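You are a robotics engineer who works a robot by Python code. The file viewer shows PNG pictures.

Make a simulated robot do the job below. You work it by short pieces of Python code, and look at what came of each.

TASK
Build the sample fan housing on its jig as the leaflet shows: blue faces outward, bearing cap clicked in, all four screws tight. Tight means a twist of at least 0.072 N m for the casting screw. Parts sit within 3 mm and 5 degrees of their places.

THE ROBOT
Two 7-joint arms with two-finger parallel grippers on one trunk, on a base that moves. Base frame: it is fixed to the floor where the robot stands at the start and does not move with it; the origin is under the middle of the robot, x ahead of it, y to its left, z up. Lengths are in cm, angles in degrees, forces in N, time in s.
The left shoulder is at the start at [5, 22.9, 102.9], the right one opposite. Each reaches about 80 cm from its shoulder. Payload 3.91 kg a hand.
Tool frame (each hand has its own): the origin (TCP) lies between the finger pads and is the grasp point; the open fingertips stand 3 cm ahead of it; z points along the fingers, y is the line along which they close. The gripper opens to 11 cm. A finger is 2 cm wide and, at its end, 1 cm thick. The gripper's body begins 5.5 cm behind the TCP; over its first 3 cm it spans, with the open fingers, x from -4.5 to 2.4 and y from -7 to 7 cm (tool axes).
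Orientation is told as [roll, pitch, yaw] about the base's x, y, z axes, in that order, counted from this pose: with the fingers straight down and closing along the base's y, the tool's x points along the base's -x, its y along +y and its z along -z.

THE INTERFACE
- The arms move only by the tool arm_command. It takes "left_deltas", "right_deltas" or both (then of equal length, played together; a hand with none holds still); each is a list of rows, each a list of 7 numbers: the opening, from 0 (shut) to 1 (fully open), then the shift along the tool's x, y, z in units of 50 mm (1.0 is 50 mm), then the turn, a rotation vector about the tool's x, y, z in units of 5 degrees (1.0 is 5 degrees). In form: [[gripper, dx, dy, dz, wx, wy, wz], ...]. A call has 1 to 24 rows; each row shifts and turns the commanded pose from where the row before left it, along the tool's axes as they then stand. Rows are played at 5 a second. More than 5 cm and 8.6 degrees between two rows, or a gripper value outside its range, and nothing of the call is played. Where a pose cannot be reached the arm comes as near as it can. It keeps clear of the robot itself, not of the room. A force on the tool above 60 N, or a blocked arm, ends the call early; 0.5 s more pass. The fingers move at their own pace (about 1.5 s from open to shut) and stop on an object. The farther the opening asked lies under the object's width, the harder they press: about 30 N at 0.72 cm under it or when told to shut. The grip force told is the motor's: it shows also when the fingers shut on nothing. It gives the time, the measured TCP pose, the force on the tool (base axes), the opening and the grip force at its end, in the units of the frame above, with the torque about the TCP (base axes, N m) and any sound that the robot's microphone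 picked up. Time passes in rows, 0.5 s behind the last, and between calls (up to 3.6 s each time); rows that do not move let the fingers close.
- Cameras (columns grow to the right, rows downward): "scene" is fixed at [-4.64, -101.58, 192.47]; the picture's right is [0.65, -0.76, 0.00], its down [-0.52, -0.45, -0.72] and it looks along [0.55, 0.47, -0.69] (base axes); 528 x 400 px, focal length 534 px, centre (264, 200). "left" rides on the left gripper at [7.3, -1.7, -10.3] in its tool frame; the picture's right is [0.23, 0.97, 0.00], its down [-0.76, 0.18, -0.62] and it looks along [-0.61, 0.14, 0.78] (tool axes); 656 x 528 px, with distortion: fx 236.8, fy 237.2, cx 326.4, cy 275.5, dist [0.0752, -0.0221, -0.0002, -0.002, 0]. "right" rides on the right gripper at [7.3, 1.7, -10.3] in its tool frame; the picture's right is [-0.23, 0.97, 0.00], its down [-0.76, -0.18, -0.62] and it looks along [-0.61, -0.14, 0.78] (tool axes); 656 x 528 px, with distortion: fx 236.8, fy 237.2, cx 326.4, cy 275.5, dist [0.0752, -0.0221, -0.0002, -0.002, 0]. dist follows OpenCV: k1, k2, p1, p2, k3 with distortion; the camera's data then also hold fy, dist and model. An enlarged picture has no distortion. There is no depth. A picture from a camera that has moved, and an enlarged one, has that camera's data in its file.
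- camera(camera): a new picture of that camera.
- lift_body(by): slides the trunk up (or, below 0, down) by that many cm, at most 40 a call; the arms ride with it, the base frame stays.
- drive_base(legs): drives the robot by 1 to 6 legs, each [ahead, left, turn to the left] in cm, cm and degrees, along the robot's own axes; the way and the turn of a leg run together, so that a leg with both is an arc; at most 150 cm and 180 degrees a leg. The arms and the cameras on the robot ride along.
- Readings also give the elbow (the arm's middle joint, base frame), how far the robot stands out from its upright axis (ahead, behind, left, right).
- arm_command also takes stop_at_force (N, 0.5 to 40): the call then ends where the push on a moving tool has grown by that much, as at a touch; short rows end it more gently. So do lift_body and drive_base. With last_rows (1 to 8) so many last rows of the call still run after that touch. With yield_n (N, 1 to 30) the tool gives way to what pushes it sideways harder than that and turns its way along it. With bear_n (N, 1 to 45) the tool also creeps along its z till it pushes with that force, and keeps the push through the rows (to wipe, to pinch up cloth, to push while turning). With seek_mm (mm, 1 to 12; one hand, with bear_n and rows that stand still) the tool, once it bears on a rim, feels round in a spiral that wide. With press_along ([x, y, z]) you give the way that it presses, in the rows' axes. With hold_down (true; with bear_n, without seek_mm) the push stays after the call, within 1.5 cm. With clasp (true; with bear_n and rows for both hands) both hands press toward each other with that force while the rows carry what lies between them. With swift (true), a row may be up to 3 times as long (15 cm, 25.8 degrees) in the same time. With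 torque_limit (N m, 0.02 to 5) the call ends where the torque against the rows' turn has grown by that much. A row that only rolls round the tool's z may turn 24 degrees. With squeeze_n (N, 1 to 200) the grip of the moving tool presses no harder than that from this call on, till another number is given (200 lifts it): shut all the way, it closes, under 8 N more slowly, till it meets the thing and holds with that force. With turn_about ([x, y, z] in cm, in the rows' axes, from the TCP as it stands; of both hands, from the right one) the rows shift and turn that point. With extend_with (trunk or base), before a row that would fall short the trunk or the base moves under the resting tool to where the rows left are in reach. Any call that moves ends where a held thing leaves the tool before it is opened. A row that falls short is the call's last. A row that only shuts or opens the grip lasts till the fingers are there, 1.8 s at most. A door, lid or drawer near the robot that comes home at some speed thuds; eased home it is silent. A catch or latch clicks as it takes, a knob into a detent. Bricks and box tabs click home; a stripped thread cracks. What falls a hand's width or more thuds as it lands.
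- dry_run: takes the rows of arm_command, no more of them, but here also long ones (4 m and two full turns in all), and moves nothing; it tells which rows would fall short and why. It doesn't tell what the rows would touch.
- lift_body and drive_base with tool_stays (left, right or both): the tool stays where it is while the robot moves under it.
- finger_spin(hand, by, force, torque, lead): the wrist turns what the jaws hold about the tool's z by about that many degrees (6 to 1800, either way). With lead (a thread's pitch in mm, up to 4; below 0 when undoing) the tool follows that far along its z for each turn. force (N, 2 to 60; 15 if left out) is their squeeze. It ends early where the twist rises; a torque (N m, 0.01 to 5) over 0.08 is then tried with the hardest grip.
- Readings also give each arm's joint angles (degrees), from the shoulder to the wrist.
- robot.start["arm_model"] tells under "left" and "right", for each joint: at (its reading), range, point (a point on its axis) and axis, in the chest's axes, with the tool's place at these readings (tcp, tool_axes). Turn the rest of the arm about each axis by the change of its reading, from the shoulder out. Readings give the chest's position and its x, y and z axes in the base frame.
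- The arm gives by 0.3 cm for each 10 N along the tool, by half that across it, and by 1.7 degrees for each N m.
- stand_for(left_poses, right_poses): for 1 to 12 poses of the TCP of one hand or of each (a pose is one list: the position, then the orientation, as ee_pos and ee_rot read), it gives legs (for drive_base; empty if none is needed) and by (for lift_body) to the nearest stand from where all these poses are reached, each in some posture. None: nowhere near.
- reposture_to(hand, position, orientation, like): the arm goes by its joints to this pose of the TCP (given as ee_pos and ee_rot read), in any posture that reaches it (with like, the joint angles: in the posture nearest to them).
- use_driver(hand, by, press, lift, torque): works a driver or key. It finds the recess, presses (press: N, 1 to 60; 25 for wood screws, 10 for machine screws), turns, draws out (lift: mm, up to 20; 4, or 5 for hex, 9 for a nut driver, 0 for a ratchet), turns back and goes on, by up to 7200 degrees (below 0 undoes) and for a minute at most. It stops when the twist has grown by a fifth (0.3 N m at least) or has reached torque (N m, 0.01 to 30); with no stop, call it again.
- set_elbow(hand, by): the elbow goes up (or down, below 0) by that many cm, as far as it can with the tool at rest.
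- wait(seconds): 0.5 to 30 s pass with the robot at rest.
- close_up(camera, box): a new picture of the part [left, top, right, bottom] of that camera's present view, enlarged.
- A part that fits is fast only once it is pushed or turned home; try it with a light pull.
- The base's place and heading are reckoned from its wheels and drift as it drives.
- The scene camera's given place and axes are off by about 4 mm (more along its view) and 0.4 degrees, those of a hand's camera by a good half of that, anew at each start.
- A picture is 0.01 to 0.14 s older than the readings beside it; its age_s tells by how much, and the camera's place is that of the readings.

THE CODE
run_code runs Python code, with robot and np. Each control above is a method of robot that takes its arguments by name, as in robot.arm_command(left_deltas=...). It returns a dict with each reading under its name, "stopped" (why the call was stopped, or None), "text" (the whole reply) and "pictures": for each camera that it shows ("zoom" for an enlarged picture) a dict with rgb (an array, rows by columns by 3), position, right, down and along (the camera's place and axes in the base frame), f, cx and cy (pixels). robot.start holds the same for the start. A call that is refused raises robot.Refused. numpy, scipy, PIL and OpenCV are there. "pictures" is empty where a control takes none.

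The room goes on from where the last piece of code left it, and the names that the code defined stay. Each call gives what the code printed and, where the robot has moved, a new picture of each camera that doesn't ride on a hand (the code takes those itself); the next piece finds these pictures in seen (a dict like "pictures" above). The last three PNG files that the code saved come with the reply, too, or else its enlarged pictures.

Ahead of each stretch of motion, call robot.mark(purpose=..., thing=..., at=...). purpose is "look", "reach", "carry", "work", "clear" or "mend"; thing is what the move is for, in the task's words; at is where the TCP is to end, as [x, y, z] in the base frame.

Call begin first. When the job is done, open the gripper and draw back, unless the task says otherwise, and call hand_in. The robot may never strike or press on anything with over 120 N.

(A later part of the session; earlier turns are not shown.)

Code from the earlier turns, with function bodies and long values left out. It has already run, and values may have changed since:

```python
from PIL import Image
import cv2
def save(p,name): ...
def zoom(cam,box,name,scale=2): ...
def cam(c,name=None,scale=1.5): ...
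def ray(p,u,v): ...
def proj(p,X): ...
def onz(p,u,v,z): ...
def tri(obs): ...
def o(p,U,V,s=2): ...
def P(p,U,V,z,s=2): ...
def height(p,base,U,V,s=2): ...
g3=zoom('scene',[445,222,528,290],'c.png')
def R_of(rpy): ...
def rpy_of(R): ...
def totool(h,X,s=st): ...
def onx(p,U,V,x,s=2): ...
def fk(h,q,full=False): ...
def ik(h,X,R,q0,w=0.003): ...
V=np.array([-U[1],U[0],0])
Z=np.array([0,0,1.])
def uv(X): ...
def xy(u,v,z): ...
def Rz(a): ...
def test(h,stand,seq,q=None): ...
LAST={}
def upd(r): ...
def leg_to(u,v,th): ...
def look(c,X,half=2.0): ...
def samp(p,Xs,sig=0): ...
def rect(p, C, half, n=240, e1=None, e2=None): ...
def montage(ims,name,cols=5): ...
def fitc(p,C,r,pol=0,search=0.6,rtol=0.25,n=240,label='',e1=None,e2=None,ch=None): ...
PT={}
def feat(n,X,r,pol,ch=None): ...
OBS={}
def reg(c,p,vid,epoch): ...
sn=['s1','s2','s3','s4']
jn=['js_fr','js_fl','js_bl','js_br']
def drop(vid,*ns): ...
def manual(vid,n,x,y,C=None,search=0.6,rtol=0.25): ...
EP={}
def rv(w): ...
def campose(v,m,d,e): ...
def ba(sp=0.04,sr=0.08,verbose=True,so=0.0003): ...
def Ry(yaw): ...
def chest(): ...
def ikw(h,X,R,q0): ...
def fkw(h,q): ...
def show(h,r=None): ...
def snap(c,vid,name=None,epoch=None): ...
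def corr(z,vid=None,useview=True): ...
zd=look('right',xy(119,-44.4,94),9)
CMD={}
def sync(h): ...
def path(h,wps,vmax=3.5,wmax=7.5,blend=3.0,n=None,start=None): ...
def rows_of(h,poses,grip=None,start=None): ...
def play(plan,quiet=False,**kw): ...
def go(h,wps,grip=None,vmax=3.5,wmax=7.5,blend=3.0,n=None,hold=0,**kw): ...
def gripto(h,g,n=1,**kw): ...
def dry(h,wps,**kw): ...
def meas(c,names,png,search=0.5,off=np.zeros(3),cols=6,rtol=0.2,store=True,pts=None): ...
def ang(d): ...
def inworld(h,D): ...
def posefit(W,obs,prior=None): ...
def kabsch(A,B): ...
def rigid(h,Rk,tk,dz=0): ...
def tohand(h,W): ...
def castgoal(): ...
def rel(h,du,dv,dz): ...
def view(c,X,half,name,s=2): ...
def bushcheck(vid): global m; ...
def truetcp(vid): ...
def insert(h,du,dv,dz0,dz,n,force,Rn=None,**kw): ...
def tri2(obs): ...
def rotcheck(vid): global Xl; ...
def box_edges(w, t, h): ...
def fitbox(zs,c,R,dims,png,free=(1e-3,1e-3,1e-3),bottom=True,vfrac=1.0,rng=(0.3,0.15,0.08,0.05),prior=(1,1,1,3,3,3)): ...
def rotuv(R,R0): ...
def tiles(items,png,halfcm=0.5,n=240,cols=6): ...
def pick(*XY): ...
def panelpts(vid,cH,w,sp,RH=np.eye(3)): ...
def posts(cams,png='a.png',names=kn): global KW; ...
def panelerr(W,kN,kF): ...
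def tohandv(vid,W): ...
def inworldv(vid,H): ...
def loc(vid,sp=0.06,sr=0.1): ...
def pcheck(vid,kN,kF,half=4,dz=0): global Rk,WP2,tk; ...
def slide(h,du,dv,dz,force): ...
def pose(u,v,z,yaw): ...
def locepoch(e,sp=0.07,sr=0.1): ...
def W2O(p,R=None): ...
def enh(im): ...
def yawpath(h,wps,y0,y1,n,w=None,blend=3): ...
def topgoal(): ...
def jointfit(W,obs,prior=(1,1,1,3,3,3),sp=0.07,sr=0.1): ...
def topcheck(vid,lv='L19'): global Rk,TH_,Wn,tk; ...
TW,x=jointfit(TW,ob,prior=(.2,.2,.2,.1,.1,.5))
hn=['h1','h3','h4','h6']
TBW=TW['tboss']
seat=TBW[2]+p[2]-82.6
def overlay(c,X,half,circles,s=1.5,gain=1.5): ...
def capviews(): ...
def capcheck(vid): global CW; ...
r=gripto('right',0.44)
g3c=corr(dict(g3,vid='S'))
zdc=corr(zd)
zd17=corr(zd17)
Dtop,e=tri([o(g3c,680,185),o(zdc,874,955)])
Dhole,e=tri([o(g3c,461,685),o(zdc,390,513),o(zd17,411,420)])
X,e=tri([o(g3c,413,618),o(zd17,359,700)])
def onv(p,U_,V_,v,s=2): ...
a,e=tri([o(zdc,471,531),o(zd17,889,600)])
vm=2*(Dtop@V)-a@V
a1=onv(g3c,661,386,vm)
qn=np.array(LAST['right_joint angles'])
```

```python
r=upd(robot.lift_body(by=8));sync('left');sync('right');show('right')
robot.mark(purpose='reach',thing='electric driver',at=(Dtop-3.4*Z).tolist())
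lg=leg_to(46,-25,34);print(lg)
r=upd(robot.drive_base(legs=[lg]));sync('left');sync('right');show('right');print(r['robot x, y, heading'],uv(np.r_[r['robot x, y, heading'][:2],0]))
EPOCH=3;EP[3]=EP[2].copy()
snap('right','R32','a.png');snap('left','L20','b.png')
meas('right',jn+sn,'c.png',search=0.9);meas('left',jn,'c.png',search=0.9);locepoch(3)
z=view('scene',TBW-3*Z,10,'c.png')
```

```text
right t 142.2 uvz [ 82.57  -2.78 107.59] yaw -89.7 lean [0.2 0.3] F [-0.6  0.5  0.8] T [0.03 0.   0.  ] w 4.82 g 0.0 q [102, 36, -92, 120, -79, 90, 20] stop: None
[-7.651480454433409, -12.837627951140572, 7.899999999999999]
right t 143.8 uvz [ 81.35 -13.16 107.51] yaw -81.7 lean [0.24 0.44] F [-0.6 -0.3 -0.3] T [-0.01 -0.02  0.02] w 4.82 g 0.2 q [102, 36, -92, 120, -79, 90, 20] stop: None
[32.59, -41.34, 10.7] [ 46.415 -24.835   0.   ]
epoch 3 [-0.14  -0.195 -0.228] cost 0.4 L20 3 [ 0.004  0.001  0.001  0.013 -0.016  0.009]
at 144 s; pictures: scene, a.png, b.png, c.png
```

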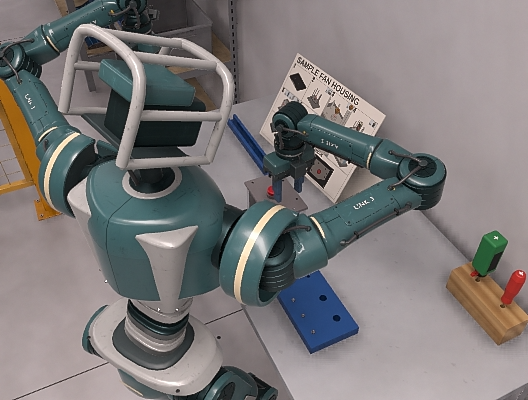

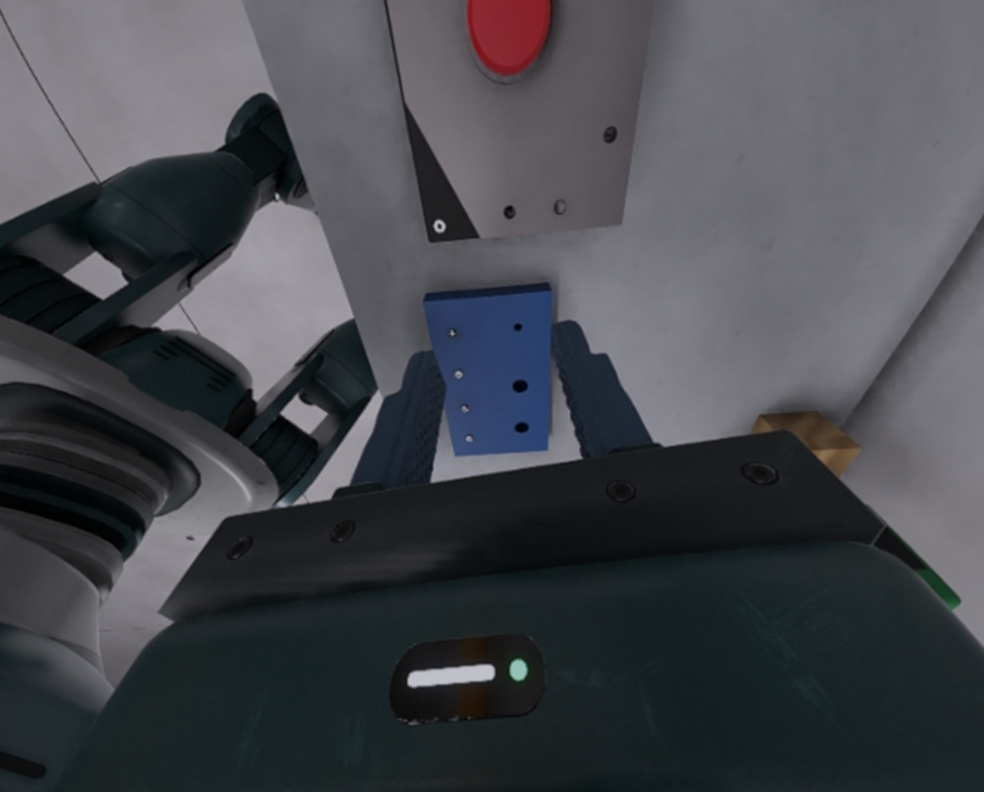

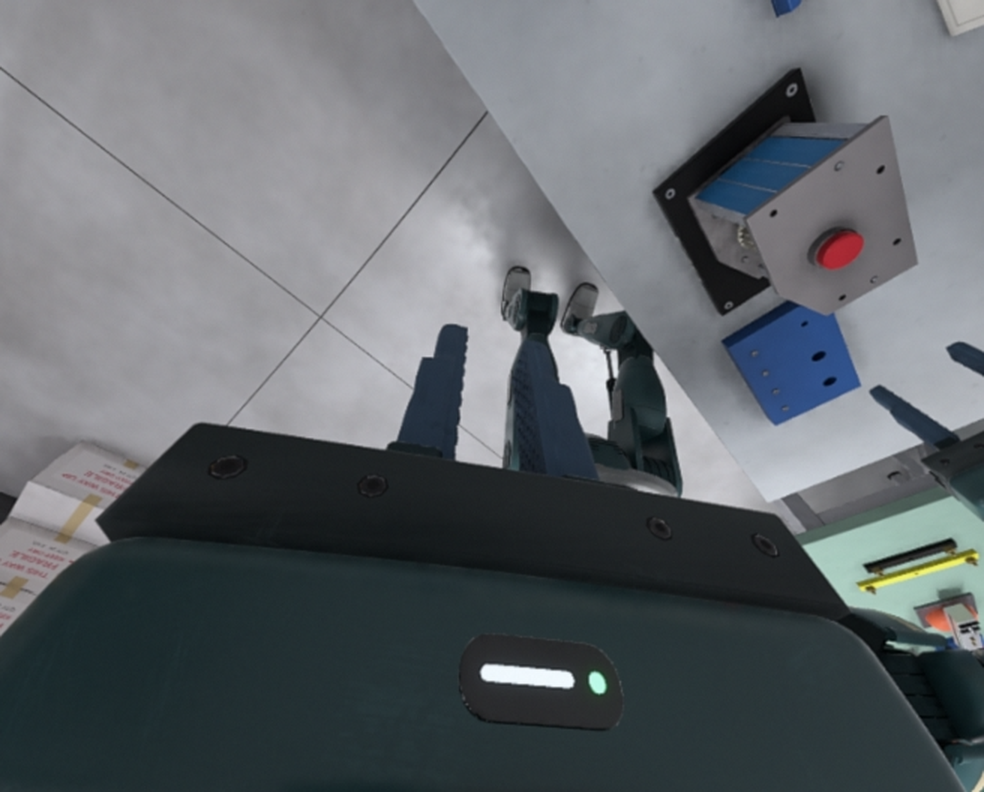

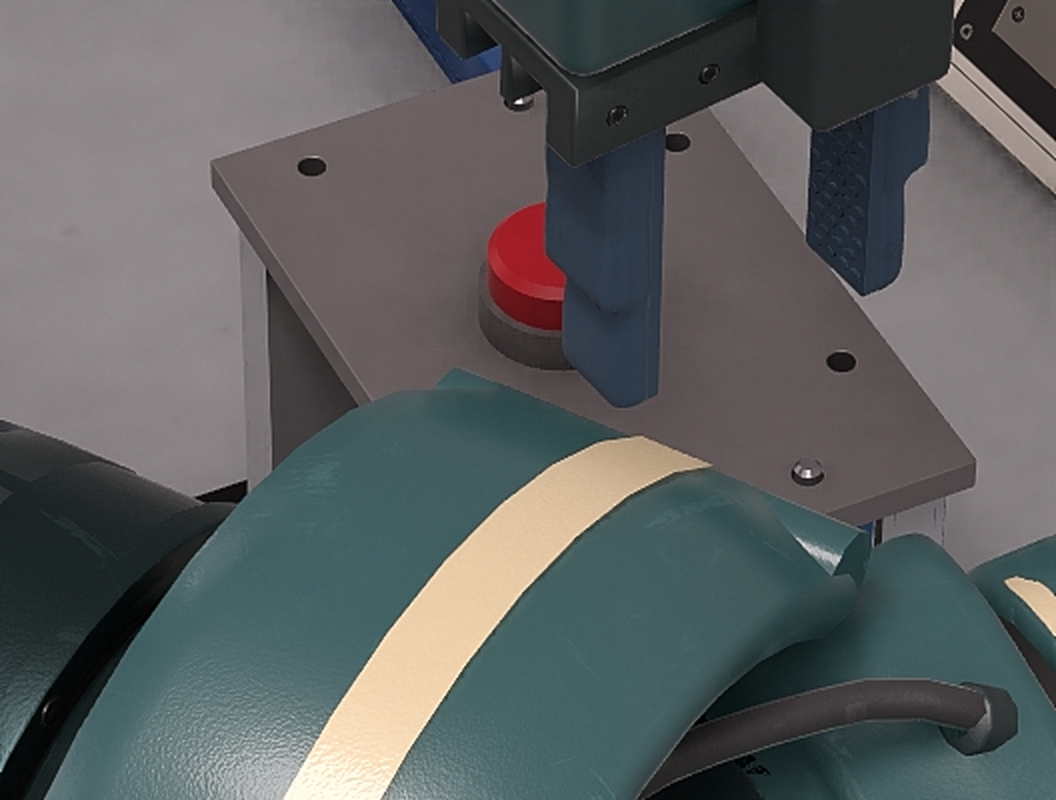

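```python
ps=yawpath('right',[xy(100,-30,109),Dtop*[1,1,0]+108.5*Z,Dtop*[1,1,0]+106.3*Z],-81.7,-0.2,16,blend=4)
t=robot.dry_run(right_deltas=rows_of('right',ps+[(ps[-1][0]-7.2*Z,ps[-1][1])]))['text'];print(t)
assert 'every row' in t
r=play({'right':(ps,0.56)})
snap('right','R33','a.png');loc('R33')
p,R=truetcp('R33');print(uv(p),np.degrees(uv(R[:,2])),ang(R[:,1])-90)
z=corr(look('right',Dtop,3.5));im=rect(z,Dtop,3,600);cv2.drawMarker(im,(300,300),(255,0,0),cv2.MARKER_CROSS,20);cv2.rectangle(im,(85,85),(515,515),(255,0,0),1);Image.fromarray(im).save('b.png')
zs=view('scene',Dtop-2*Z,8,'c.png')
```

```text
every row is in reach
right t 147.6 uvz [117.91 -43.68 106.26] yaw -0.1 lean [-0.2  0.1] F [ 0.5 -0.6  0.2] T [-0.   -0.02  0.01] w 6.14 g 0.0 q [97, 66, -92, 59, -90, 95, -152] stop: None
   > right joints allow a turn about the tool's z of: [320.0, -20.0]
R33 no marks
[117.778 -44.117 106.275] [ -0.183   0.074 -57.295] -0.3475505380455104
at 148 s; pictures: scene, a.png, b.png, c.png
```

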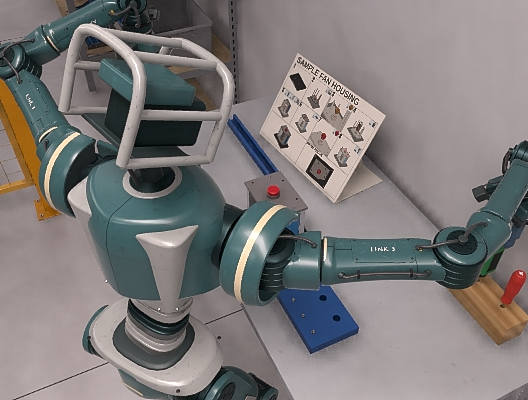

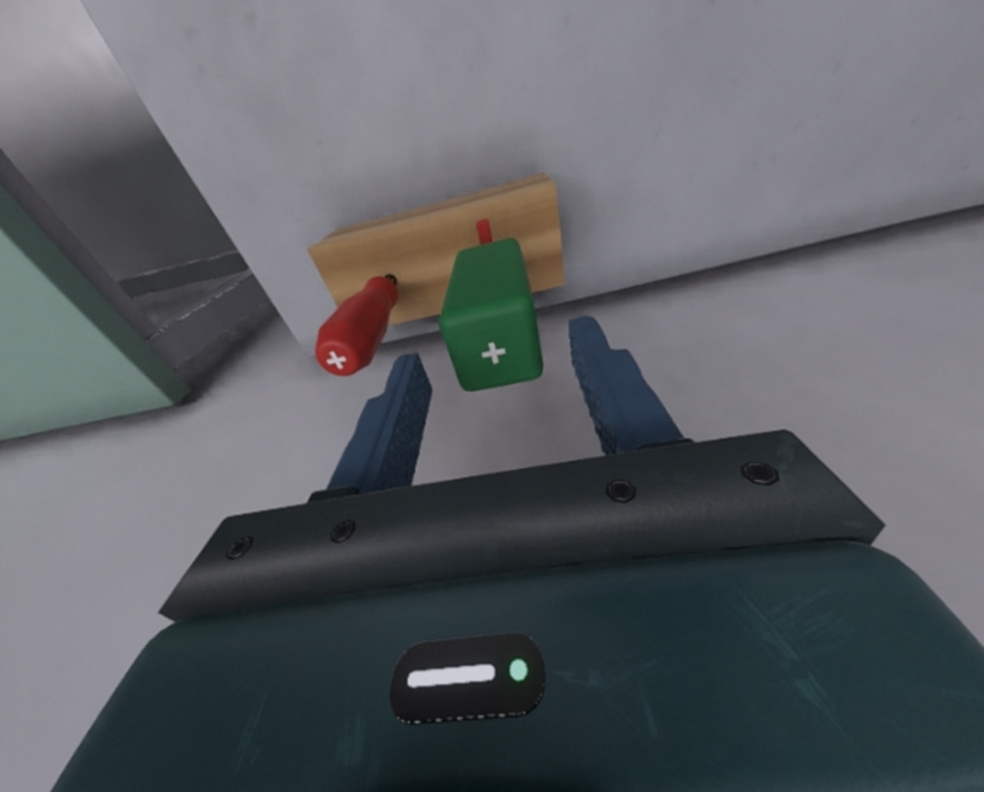

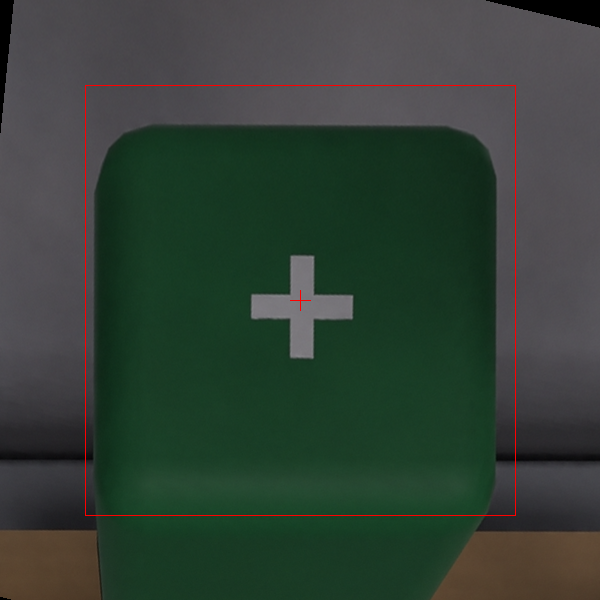

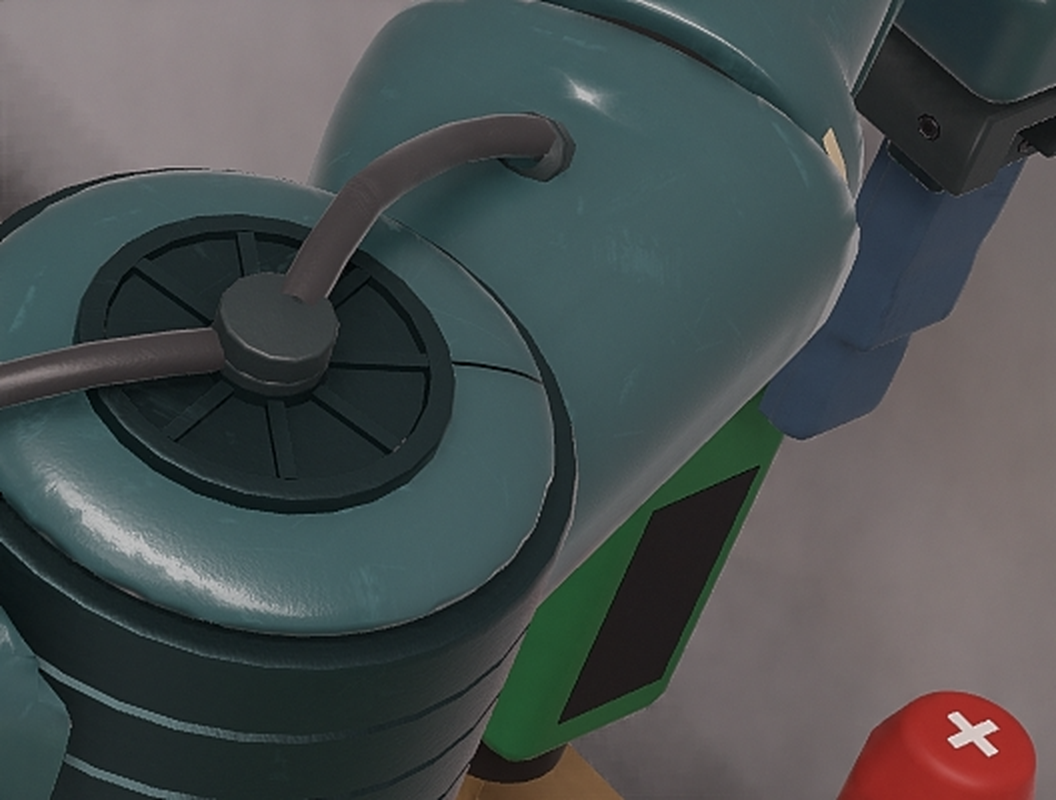

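```python
ob=[]
for c,v in(('left','L20'),('scene','S')):
    mm=meas(c,['t1','t3','t4','t6'],'c.png',store=False,pts=TW);ob+=[(v,n,mm[n][1]) for n in mm if mm[n][2]>0.85]
TW,x=jointfit(TW,ob,prior=(.2,.2,.2,.1,.1,.5))
for n in TW: print(n,uv(TW[n]))
for n in hn: PT[n]=TW['t'+n[1]].copy()
for k in list(OBS):
    if k[1] in hn: del OBS[k]
mm=[meas(c,['cap'],'c.png',store=False,pts={'cap':TW['tboss']+0.9*Z})['cap'] for c in('left','scene')];print('cap on boss',uv(tri2([('L20',mm[0][1]),('S',mm[1][1])])[0]-TW['tboss']))
Rd=rv(-0.5*V)@CMD['right'][1]
r=go('right',[(rel('right',0.12,-0.14,-7.1)[0],Rd)],n=5)
r=gripto('right',0.0)
snap('right','R34','a.png');loc('R34');p,R=truetcp('R34');print(uv(p),np.degrees(uv(R[:,2])))
DPICK=(p.copy(),R.copy())
Xc=p+R@np.array([0,0,-(Dtop[2]-p[2])])
z=corr(look('right',Xc,3.5));im=rect(z,Xc,3,600);cv2.drawMarker(im,(300,300),(255,0,0),cv2.MARKER_CROSS,20);Image.fromarray(im).save('b.png')
zs=view('scene',Dtop-6*Z,8,'c.png')
```

```text
res mm [('L20', 't1', 0.12), ('L20', 't3', 0.06), ('L20', 't4', 0.07), ('L20', 't6', 0.07), ('S', 't1', 0.17), ('S', 't4', 0.12), ('S', 't6', 0.14)]
t1 [87.494 -6.907 95.25 ]
t2 [85.176 -9.694 95.248]
t3 [82.373 -9.678 95.247]
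t4 [79.74   3.949 95.258]
t5 [84.944  3.922 95.259]
t6 [87.533  1.103 95.257]
tboss [82.605 -2.876 96.252]
cap on boss [0.008 0.008 0.96 ]
right t 149.1 uvz [118.2  -43.79  99.11] yaw 0.0 lean [ 0.3 -0. ] F [0.5 0.4 0. ] T [-0.01 -0.   -0.04] w 6.14 g 0.1 q [88, 66, -92, 59, -89, 86, -152] stop: None
   > right joints allow a turn about the tool's z of: [320.0, -20.0]
right t 150.3 uvz [118.16 -43.81  99.16] yaw 0.0 lean [0.4 0.2] F [ 0.6  0.8 -0.3] T [ 0.09 -0.03 -0.01] w 4.2 g 30.2 q [88, 66, -92, 60, -88, 85, -152] stop: None
   > right_mean force: [0.48, 0.51, 0.03]
   > right joints allow a turn about the tool's z of: [320.0, -20.0]
R34 no marks
[118.028 -44.365  99.081] [  0.443   0.194 -57.294]
at 150 s; pictures: scene, a.png, b.png, c.png
```

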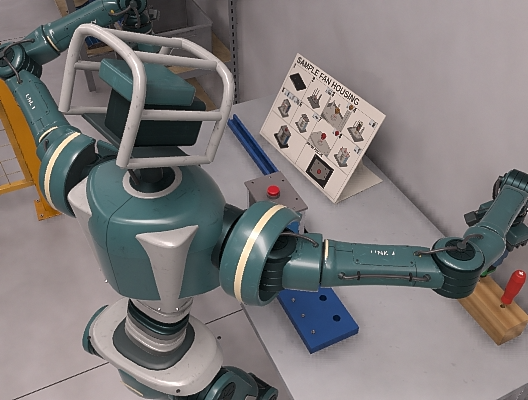

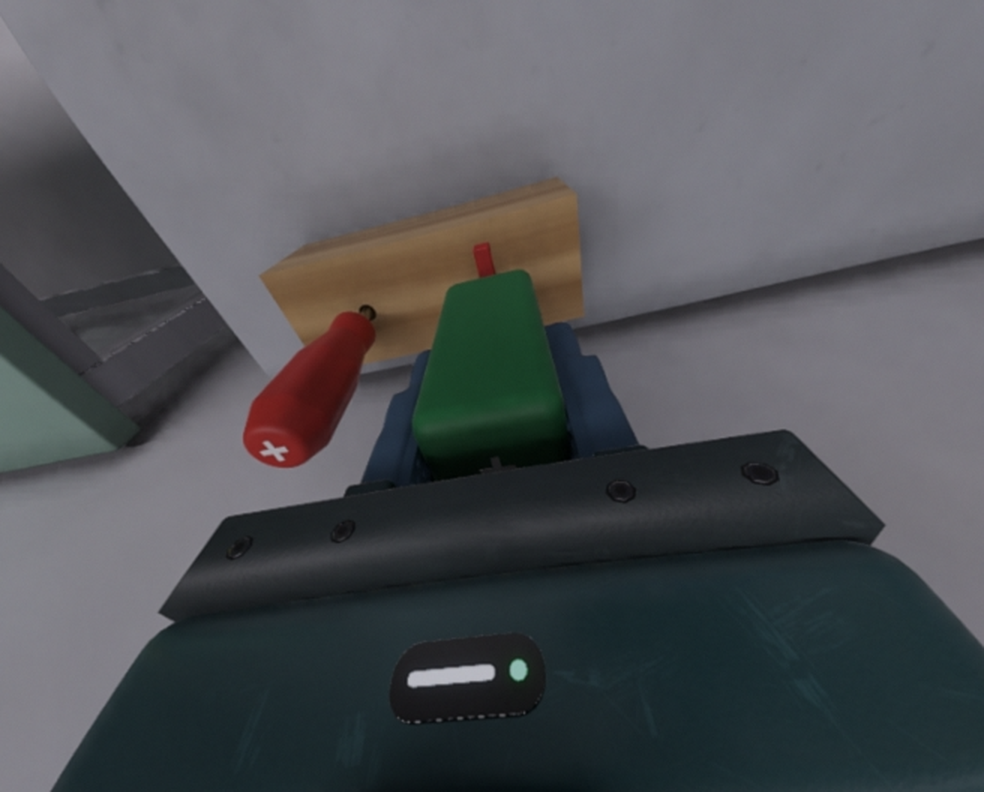

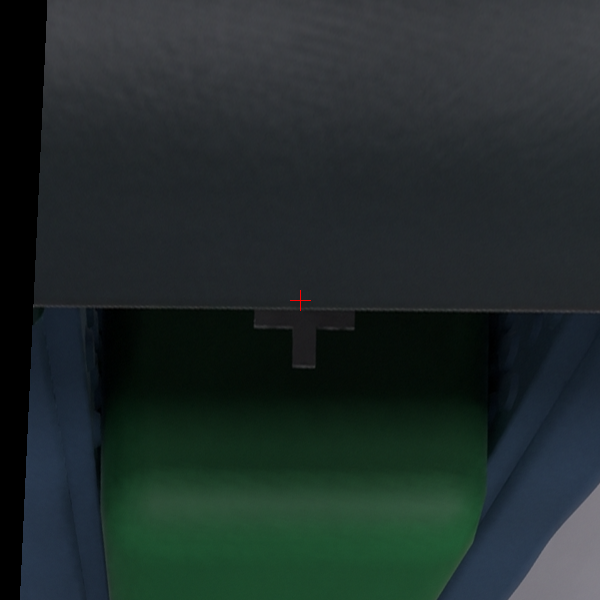

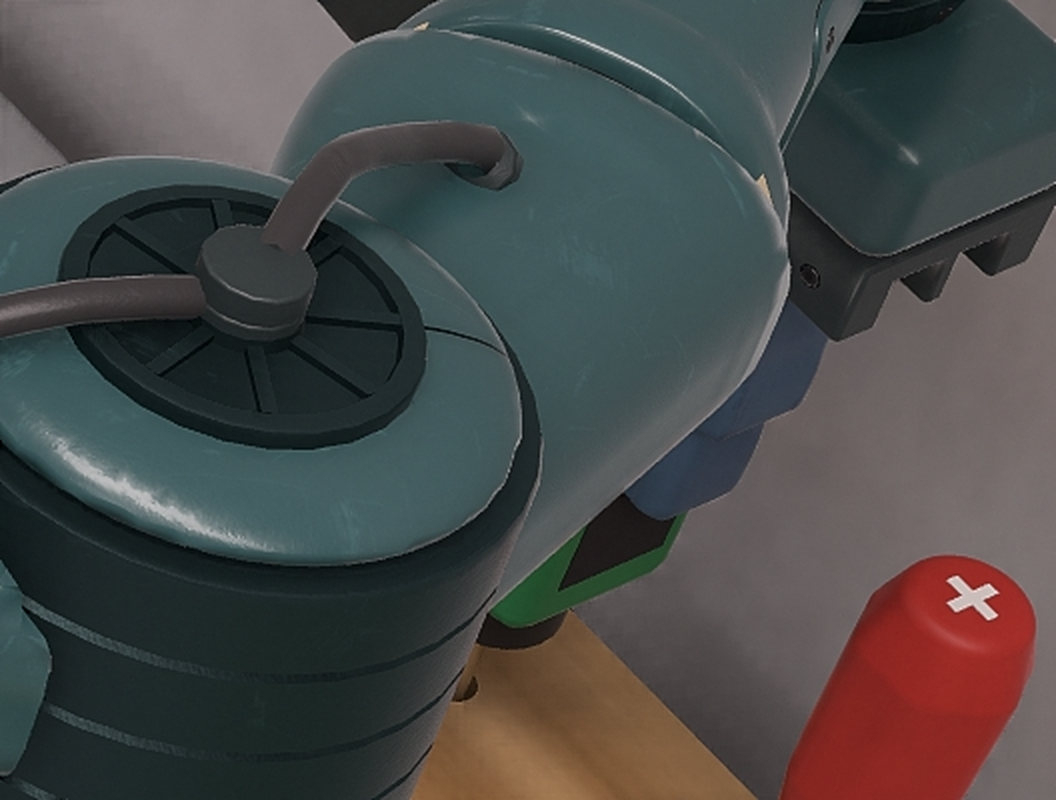

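```python
feat('rhole',xy(118.1,-53.6,87.0),0.5,-1)
zblock34=corr(look('right',xy(118,-49,87),11));zblockS=corr(look('scene',xy(118,-52,87),8))
robot.mark(purpose='carry',thing='electric driver',at=xy(76.2,-37.2,103).tolist())
p0,R0_=CMD['right']
wps=[(p0-9.5*R0_[:,2],R0_),W2O(xy(89.5,-30.8,108.5),Ry(34))]
dry('right',wps,blend=1.5,vmax=3)
r=go('right',wps,blend=1.5,vmax=3)
lg=leg_to(44,-8,0);print(lg)
r=upd(robot.drive_base(legs=[lg]));sync('left');sync('right');show('right');print(r['robot x, y, heading'],uv(np.r_[r['robot x, y, heading'][:2],0]))
EPOCH=4;EP[4]=EP[3].copy()
snap('right','R35','a.png');snap('left','L21','b.png')
meas('right',jn+sn,'c.png',search=0.9);meas('left',jn+sn,'c.png',search=0.9);locepoch(4)
```

```text
every row is in reach
right t 154.0 uvz [ 89.45 -30.39 108.3 ] yaw 34.0 lean [-0.19  0.11] F [-0.6 -0.4 -4.1] T [-0.02  0.    0.01] w 4.2 g 29.5 q [102, 75, -89, 131, -79, 98, -124] stop: None
   > right joints allow a turn about the tool's z of: [290.0, -50.0]
[2.629157531820408, 17.06730780631444, -34.2]
right t 156.3 uvz [ 76.51 -38.07 108.37] yaw -0.8 lean [-0.1  0.1] F [ 1.5  0.2 -3.6] T [-0.01 -0.01 -0.02] w 4.2 g 30.3 q [102, 75, -89, 130, -79, 98, -124] stop: None
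[36.64, -25.84, -24.3] [43.921 -9.01   0.   ]
epoch 4 [ 0.005 -0.055 -0.112] cost 4.0 L21 7 [-0.052 -0.103 -0.021 -0.001 -0.035  0.011]
at 156 s; pictures: scene, a.png, b.png, c.png
```

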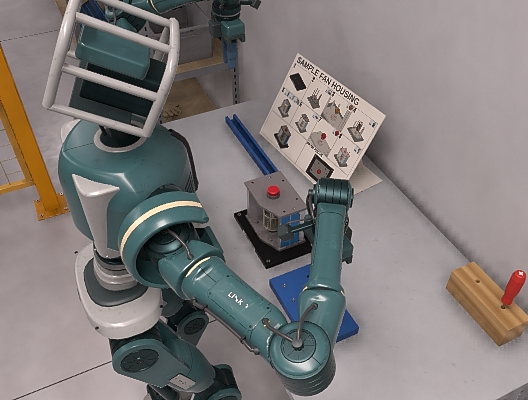

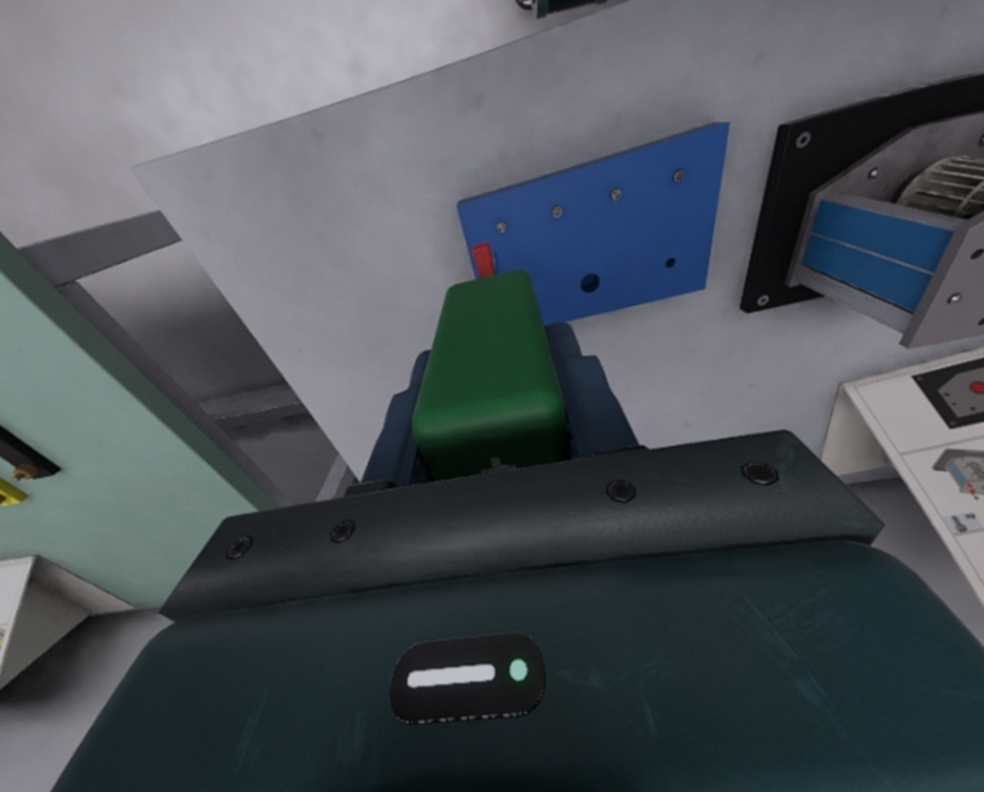

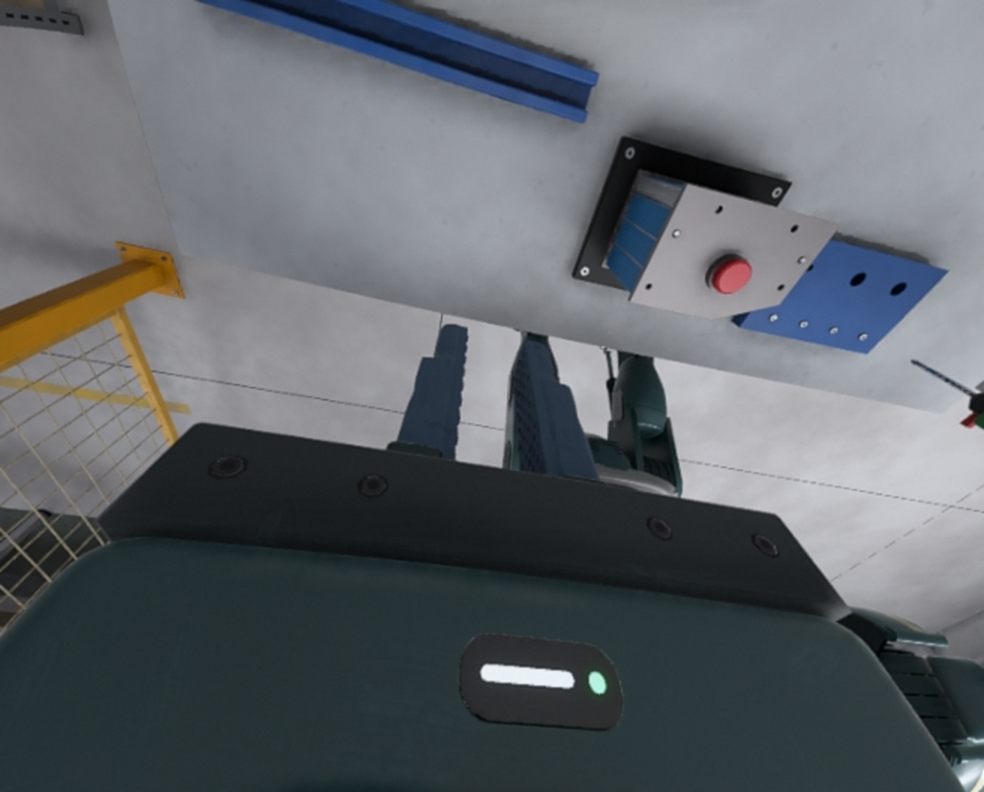

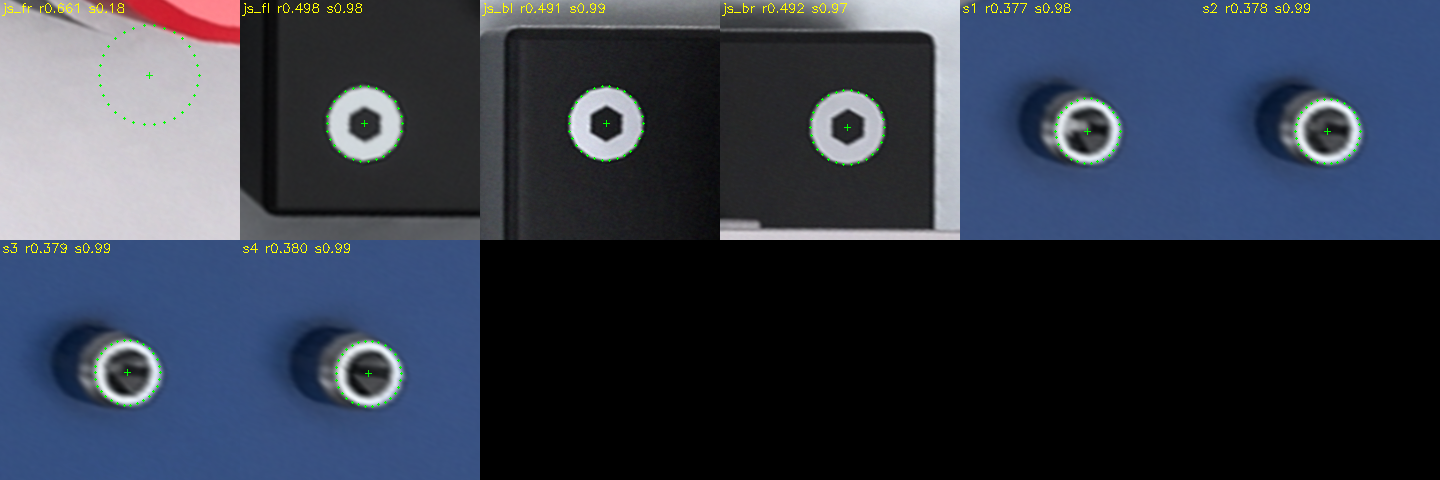

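```python
ob=[]
for c,v in(('left','L21'),('scene','S')):
    mm=meas(c,['t1','t3','t4','t6'],'c.png',store=False,pts=TW);ob+=[(v,n,mm[n][1]) for n in mm if mm[n][2]>0.85]
TW,x=jointfit(TW,ob,prior=(.2,.2,.2,.1,.1,.5))
for n in hn: PT[n]=TW['t'+n[1]].copy();print(n,uv(PT[n]))
feat('dhole',Dhole,0.5,-1);mm=meas('scene',['dhole'],'c.png',store=False);print('dhole',uv(mm['dhole'][0]),mm['dhole'][2:])
feat('yb',PT['bush']*[1,1,0]+82.6*Z,0.92,-1);feat('yc',PT['cap']*[1,1,0]+82.6*Z,0.92,-1);feat('yr',PT['rtop']*[1,1,0]+82.6*Z,0.46,-1);yn=['yb','yc','yr']
ml=meas('left',yn,'c.png',store=False);mr=meas('right',yn,'c.png',store=False)
for n in yn: print(n,uv(ml[n][0]),np.round(ml[n][2:],2),uv(mr[n][0]),np.round(mr[n][2:],2))
p,R=truetcp('R35');print(uv(p))
def axisview(c,vid,png,zc=17,half=2.5,gain=1.5,off=(0,0)):
    p,R=truetcp(vid);z=corr(look(c,p+R@np.array([0,0,zc]),half));im=cv2.resize(np.clip(z['rgb']*gain,0,255).astype(np.uint8),None,fx=2,fy=2,interpolation=cv2.INTER_CUBIC)
    for t in np.arange(10,21):
        q=np.round(proj(z,p+R@np.array([off[0],off[1],t]))*2-.5).astype(int).tolist();cv2.circle(im,tuple(q),2,(0,255,0),-1);cv2.putText(im,str(t),(q[0]+25,q[1]-20),0,0.4,(255,0,0),1)
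    Image.fromarray(im).save(png);return z
zl_=axisview('left','R35','a.png',15);zr_=axisview('right','R35','b.png');zs_=axisview('scene','R35','c.png',14)
```

```text
res mm [('L21', 't1', 0.04), ('L21', 't3', 0.03), ('L21', 't4', 0.02), ('L21', 't6', 0.04), ('S', 't1', 0.02), ('S', 't3', 0.0), ('S', 't4', 0.02), ('S', 't6', 0.01)]
h1 [87.542 -6.838 95.194]
h3 [82.422 -9.612 95.193]
h4 [79.783  4.014 95.191]
h6 [87.577  1.172 95.193]
dhole [117.958 -44.459  87.011] (np.float64(0.8457232668430795), np.float64(0.5412392188947089))
yb [ 83.23  -29.747  82.6  ] [0.99 0.93] [ 83.224 -29.756  82.6  ] [0.99 0.94]
yc [ 83.207 -36.272  82.6  ] [0.99 0.93] [ 82.845 -35.925  82.6  ] [0.19 0.76]
yr [ 83.25  -22.238  82.6  ] [0.76 0.44] [ 83.252 -22.246  82.6  ] [1.   0.45]
[ 76.392 -38.127 108.422]
at 156 s; pictures: a.png, b.png, c.png
```

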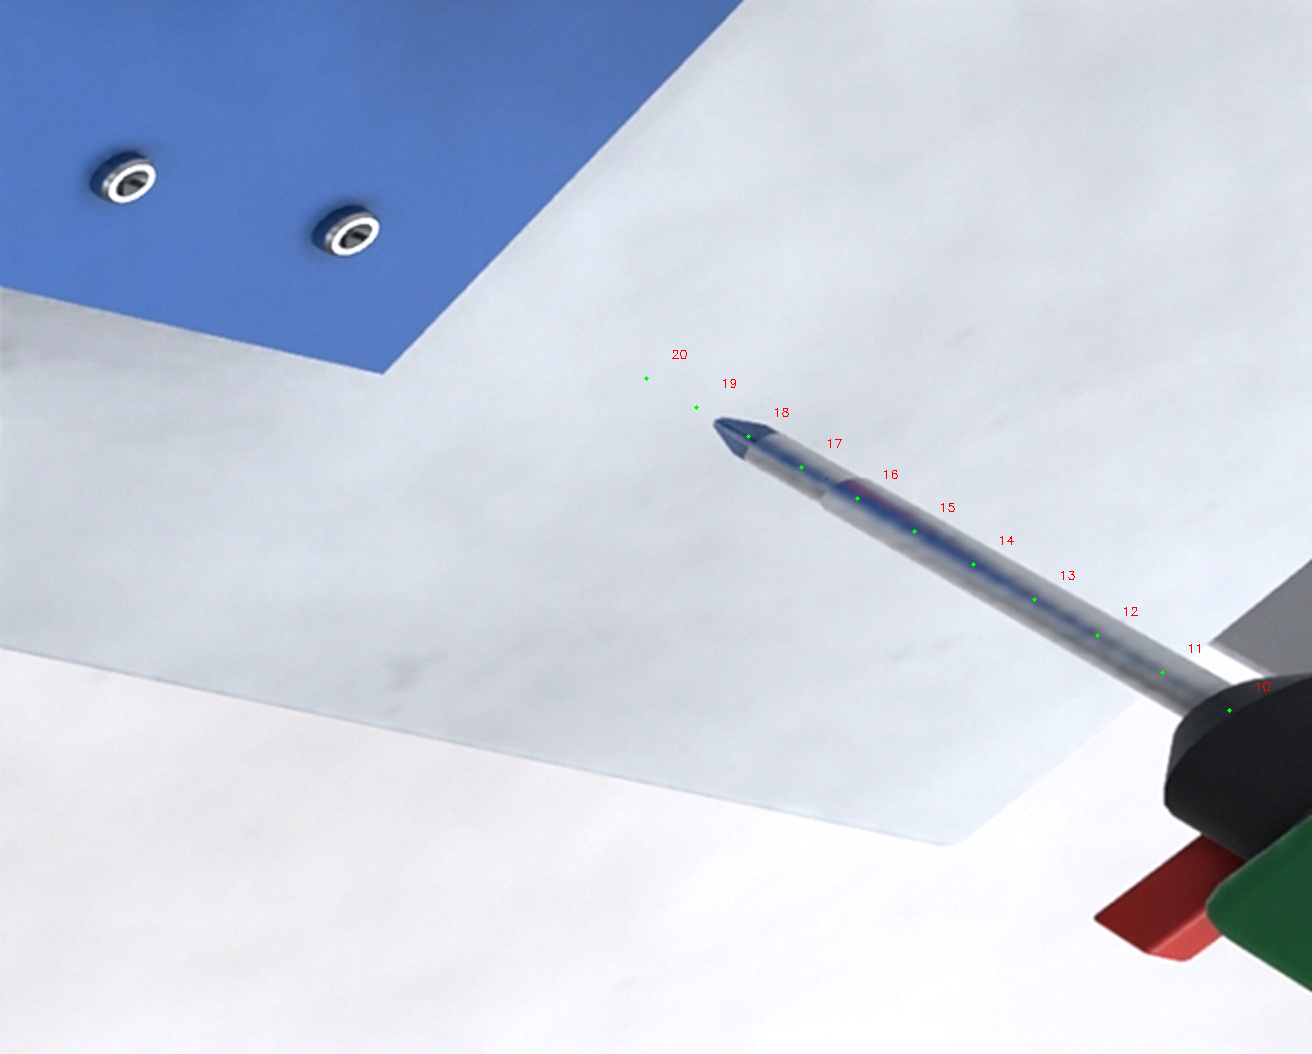

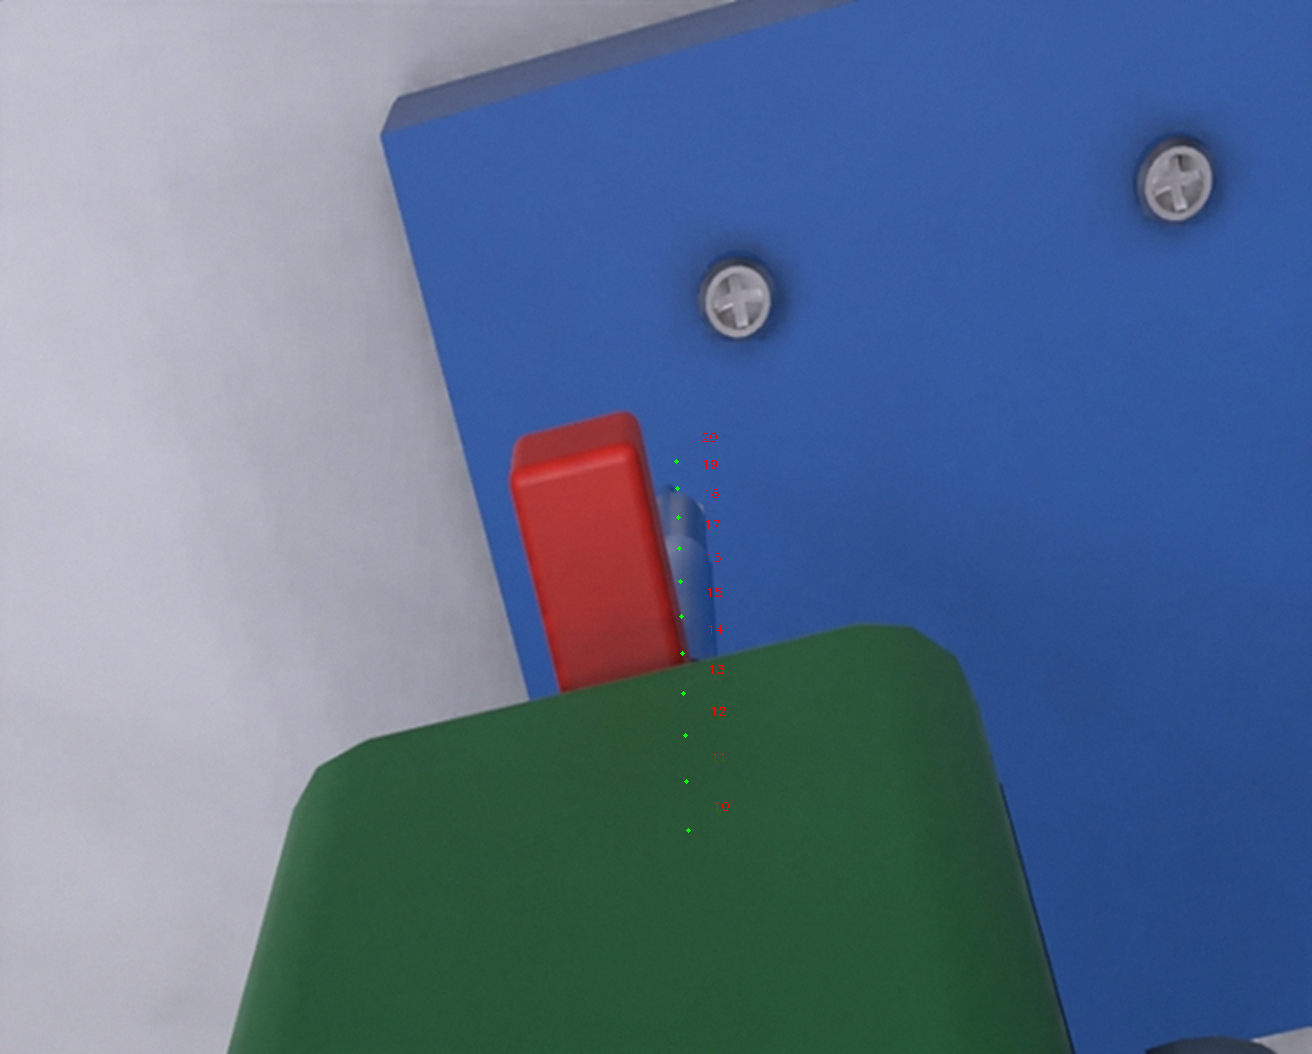

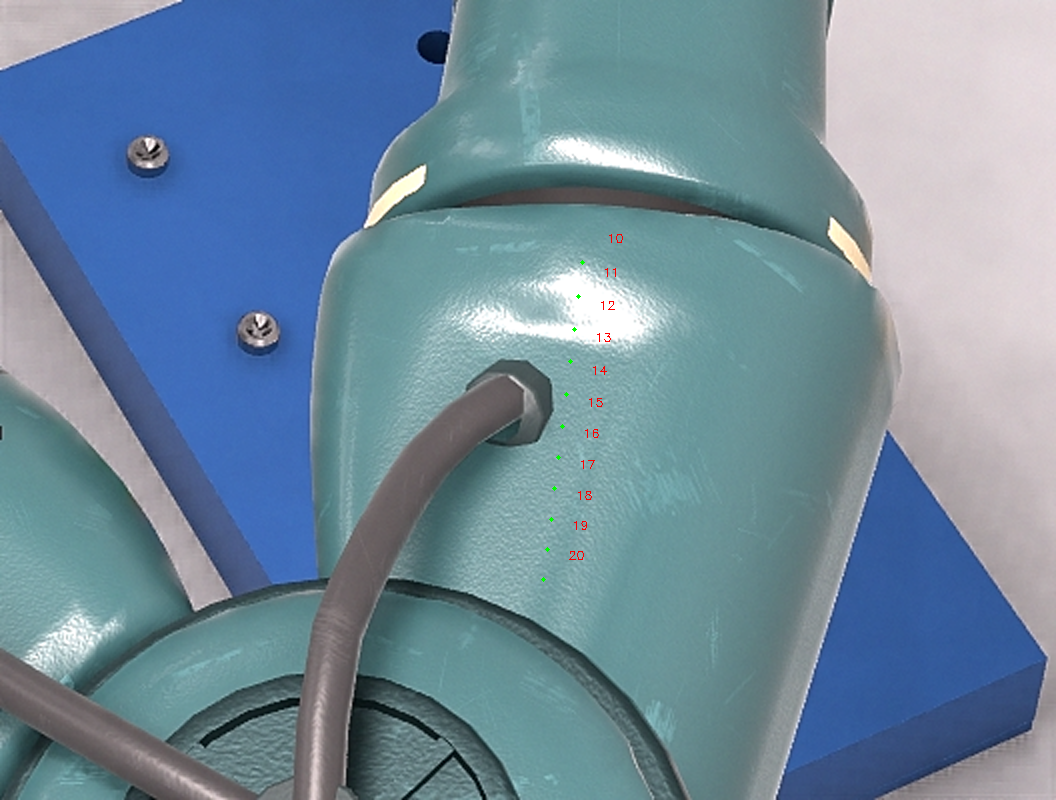

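```python
PT['yb']=(ml['yb'][0]+mr['yb'][0])/2;PT['yc']=ml['yc'][0];PT['yr']=mr['yr'][0]
TIP=np.array([0.03,-0.02,18.6]);REM=list(sn);NV=[35]
def rloc(png='c.png'):
    NV[0]+=1;vid='R%d'%NV[0];snap('right',vid);meas('right',jn+REM+yn,png);loc(vid);return vid
def tipat(vid):
    p,R=truetcp(vid);return p+R@TIP,np.degrees(uv(R[:,2]))[:2]
def aim(vid,X,yaw=0):
    """command pose that brings the tip to X, upright, relative to the camera-measured pose"""
    p,R=truetcp(vid);Rg=Ry(yaw);pg=X-Rg@TIP;pc,Rc=CMD['right']
    return pc+W2O(pg)[0]-W2O(p)[0],Rg@R.T@Rc
S_=PT['s4']
robot.mark(purpose='reach',thing='casting screw 1',at=(S_+19.1*Z).tolist())
g=aim('R35',S_+0.55*Z)
r=go('right',[(g[0]+2*Z,g[1]),g],n=5,blend=2)
vid=rloc();t,l=tipat(vid);print('tip-screw',uv(t-S_),l)
z=axisview('left',vid,'a.png',19);z=axisview('right',vid,'b.png',19)
```

```text
right t 157.6 uvz [ 76.22 -37.22 102.06] yaw -0.1 lean [-0.2  0.2] F [-0.8  0.1 -2.5] T [-0.01 -0.03  0.03] w 4.2 g 29.8 q [94, 75, -94, 133, -89, 89, -123] stop: None
   > right joints allow a turn about the tool's z of: [290.0, -50.0]
R36 6 marks [-0.076  0.047  0.031 -0.024  0.054  0.003] cost 2.2
tip-screw [-0.051  0.098  0.462] [-0.159  0.32 ]
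at 158 s; pictures: scene, c.png, a.png, b.png
```

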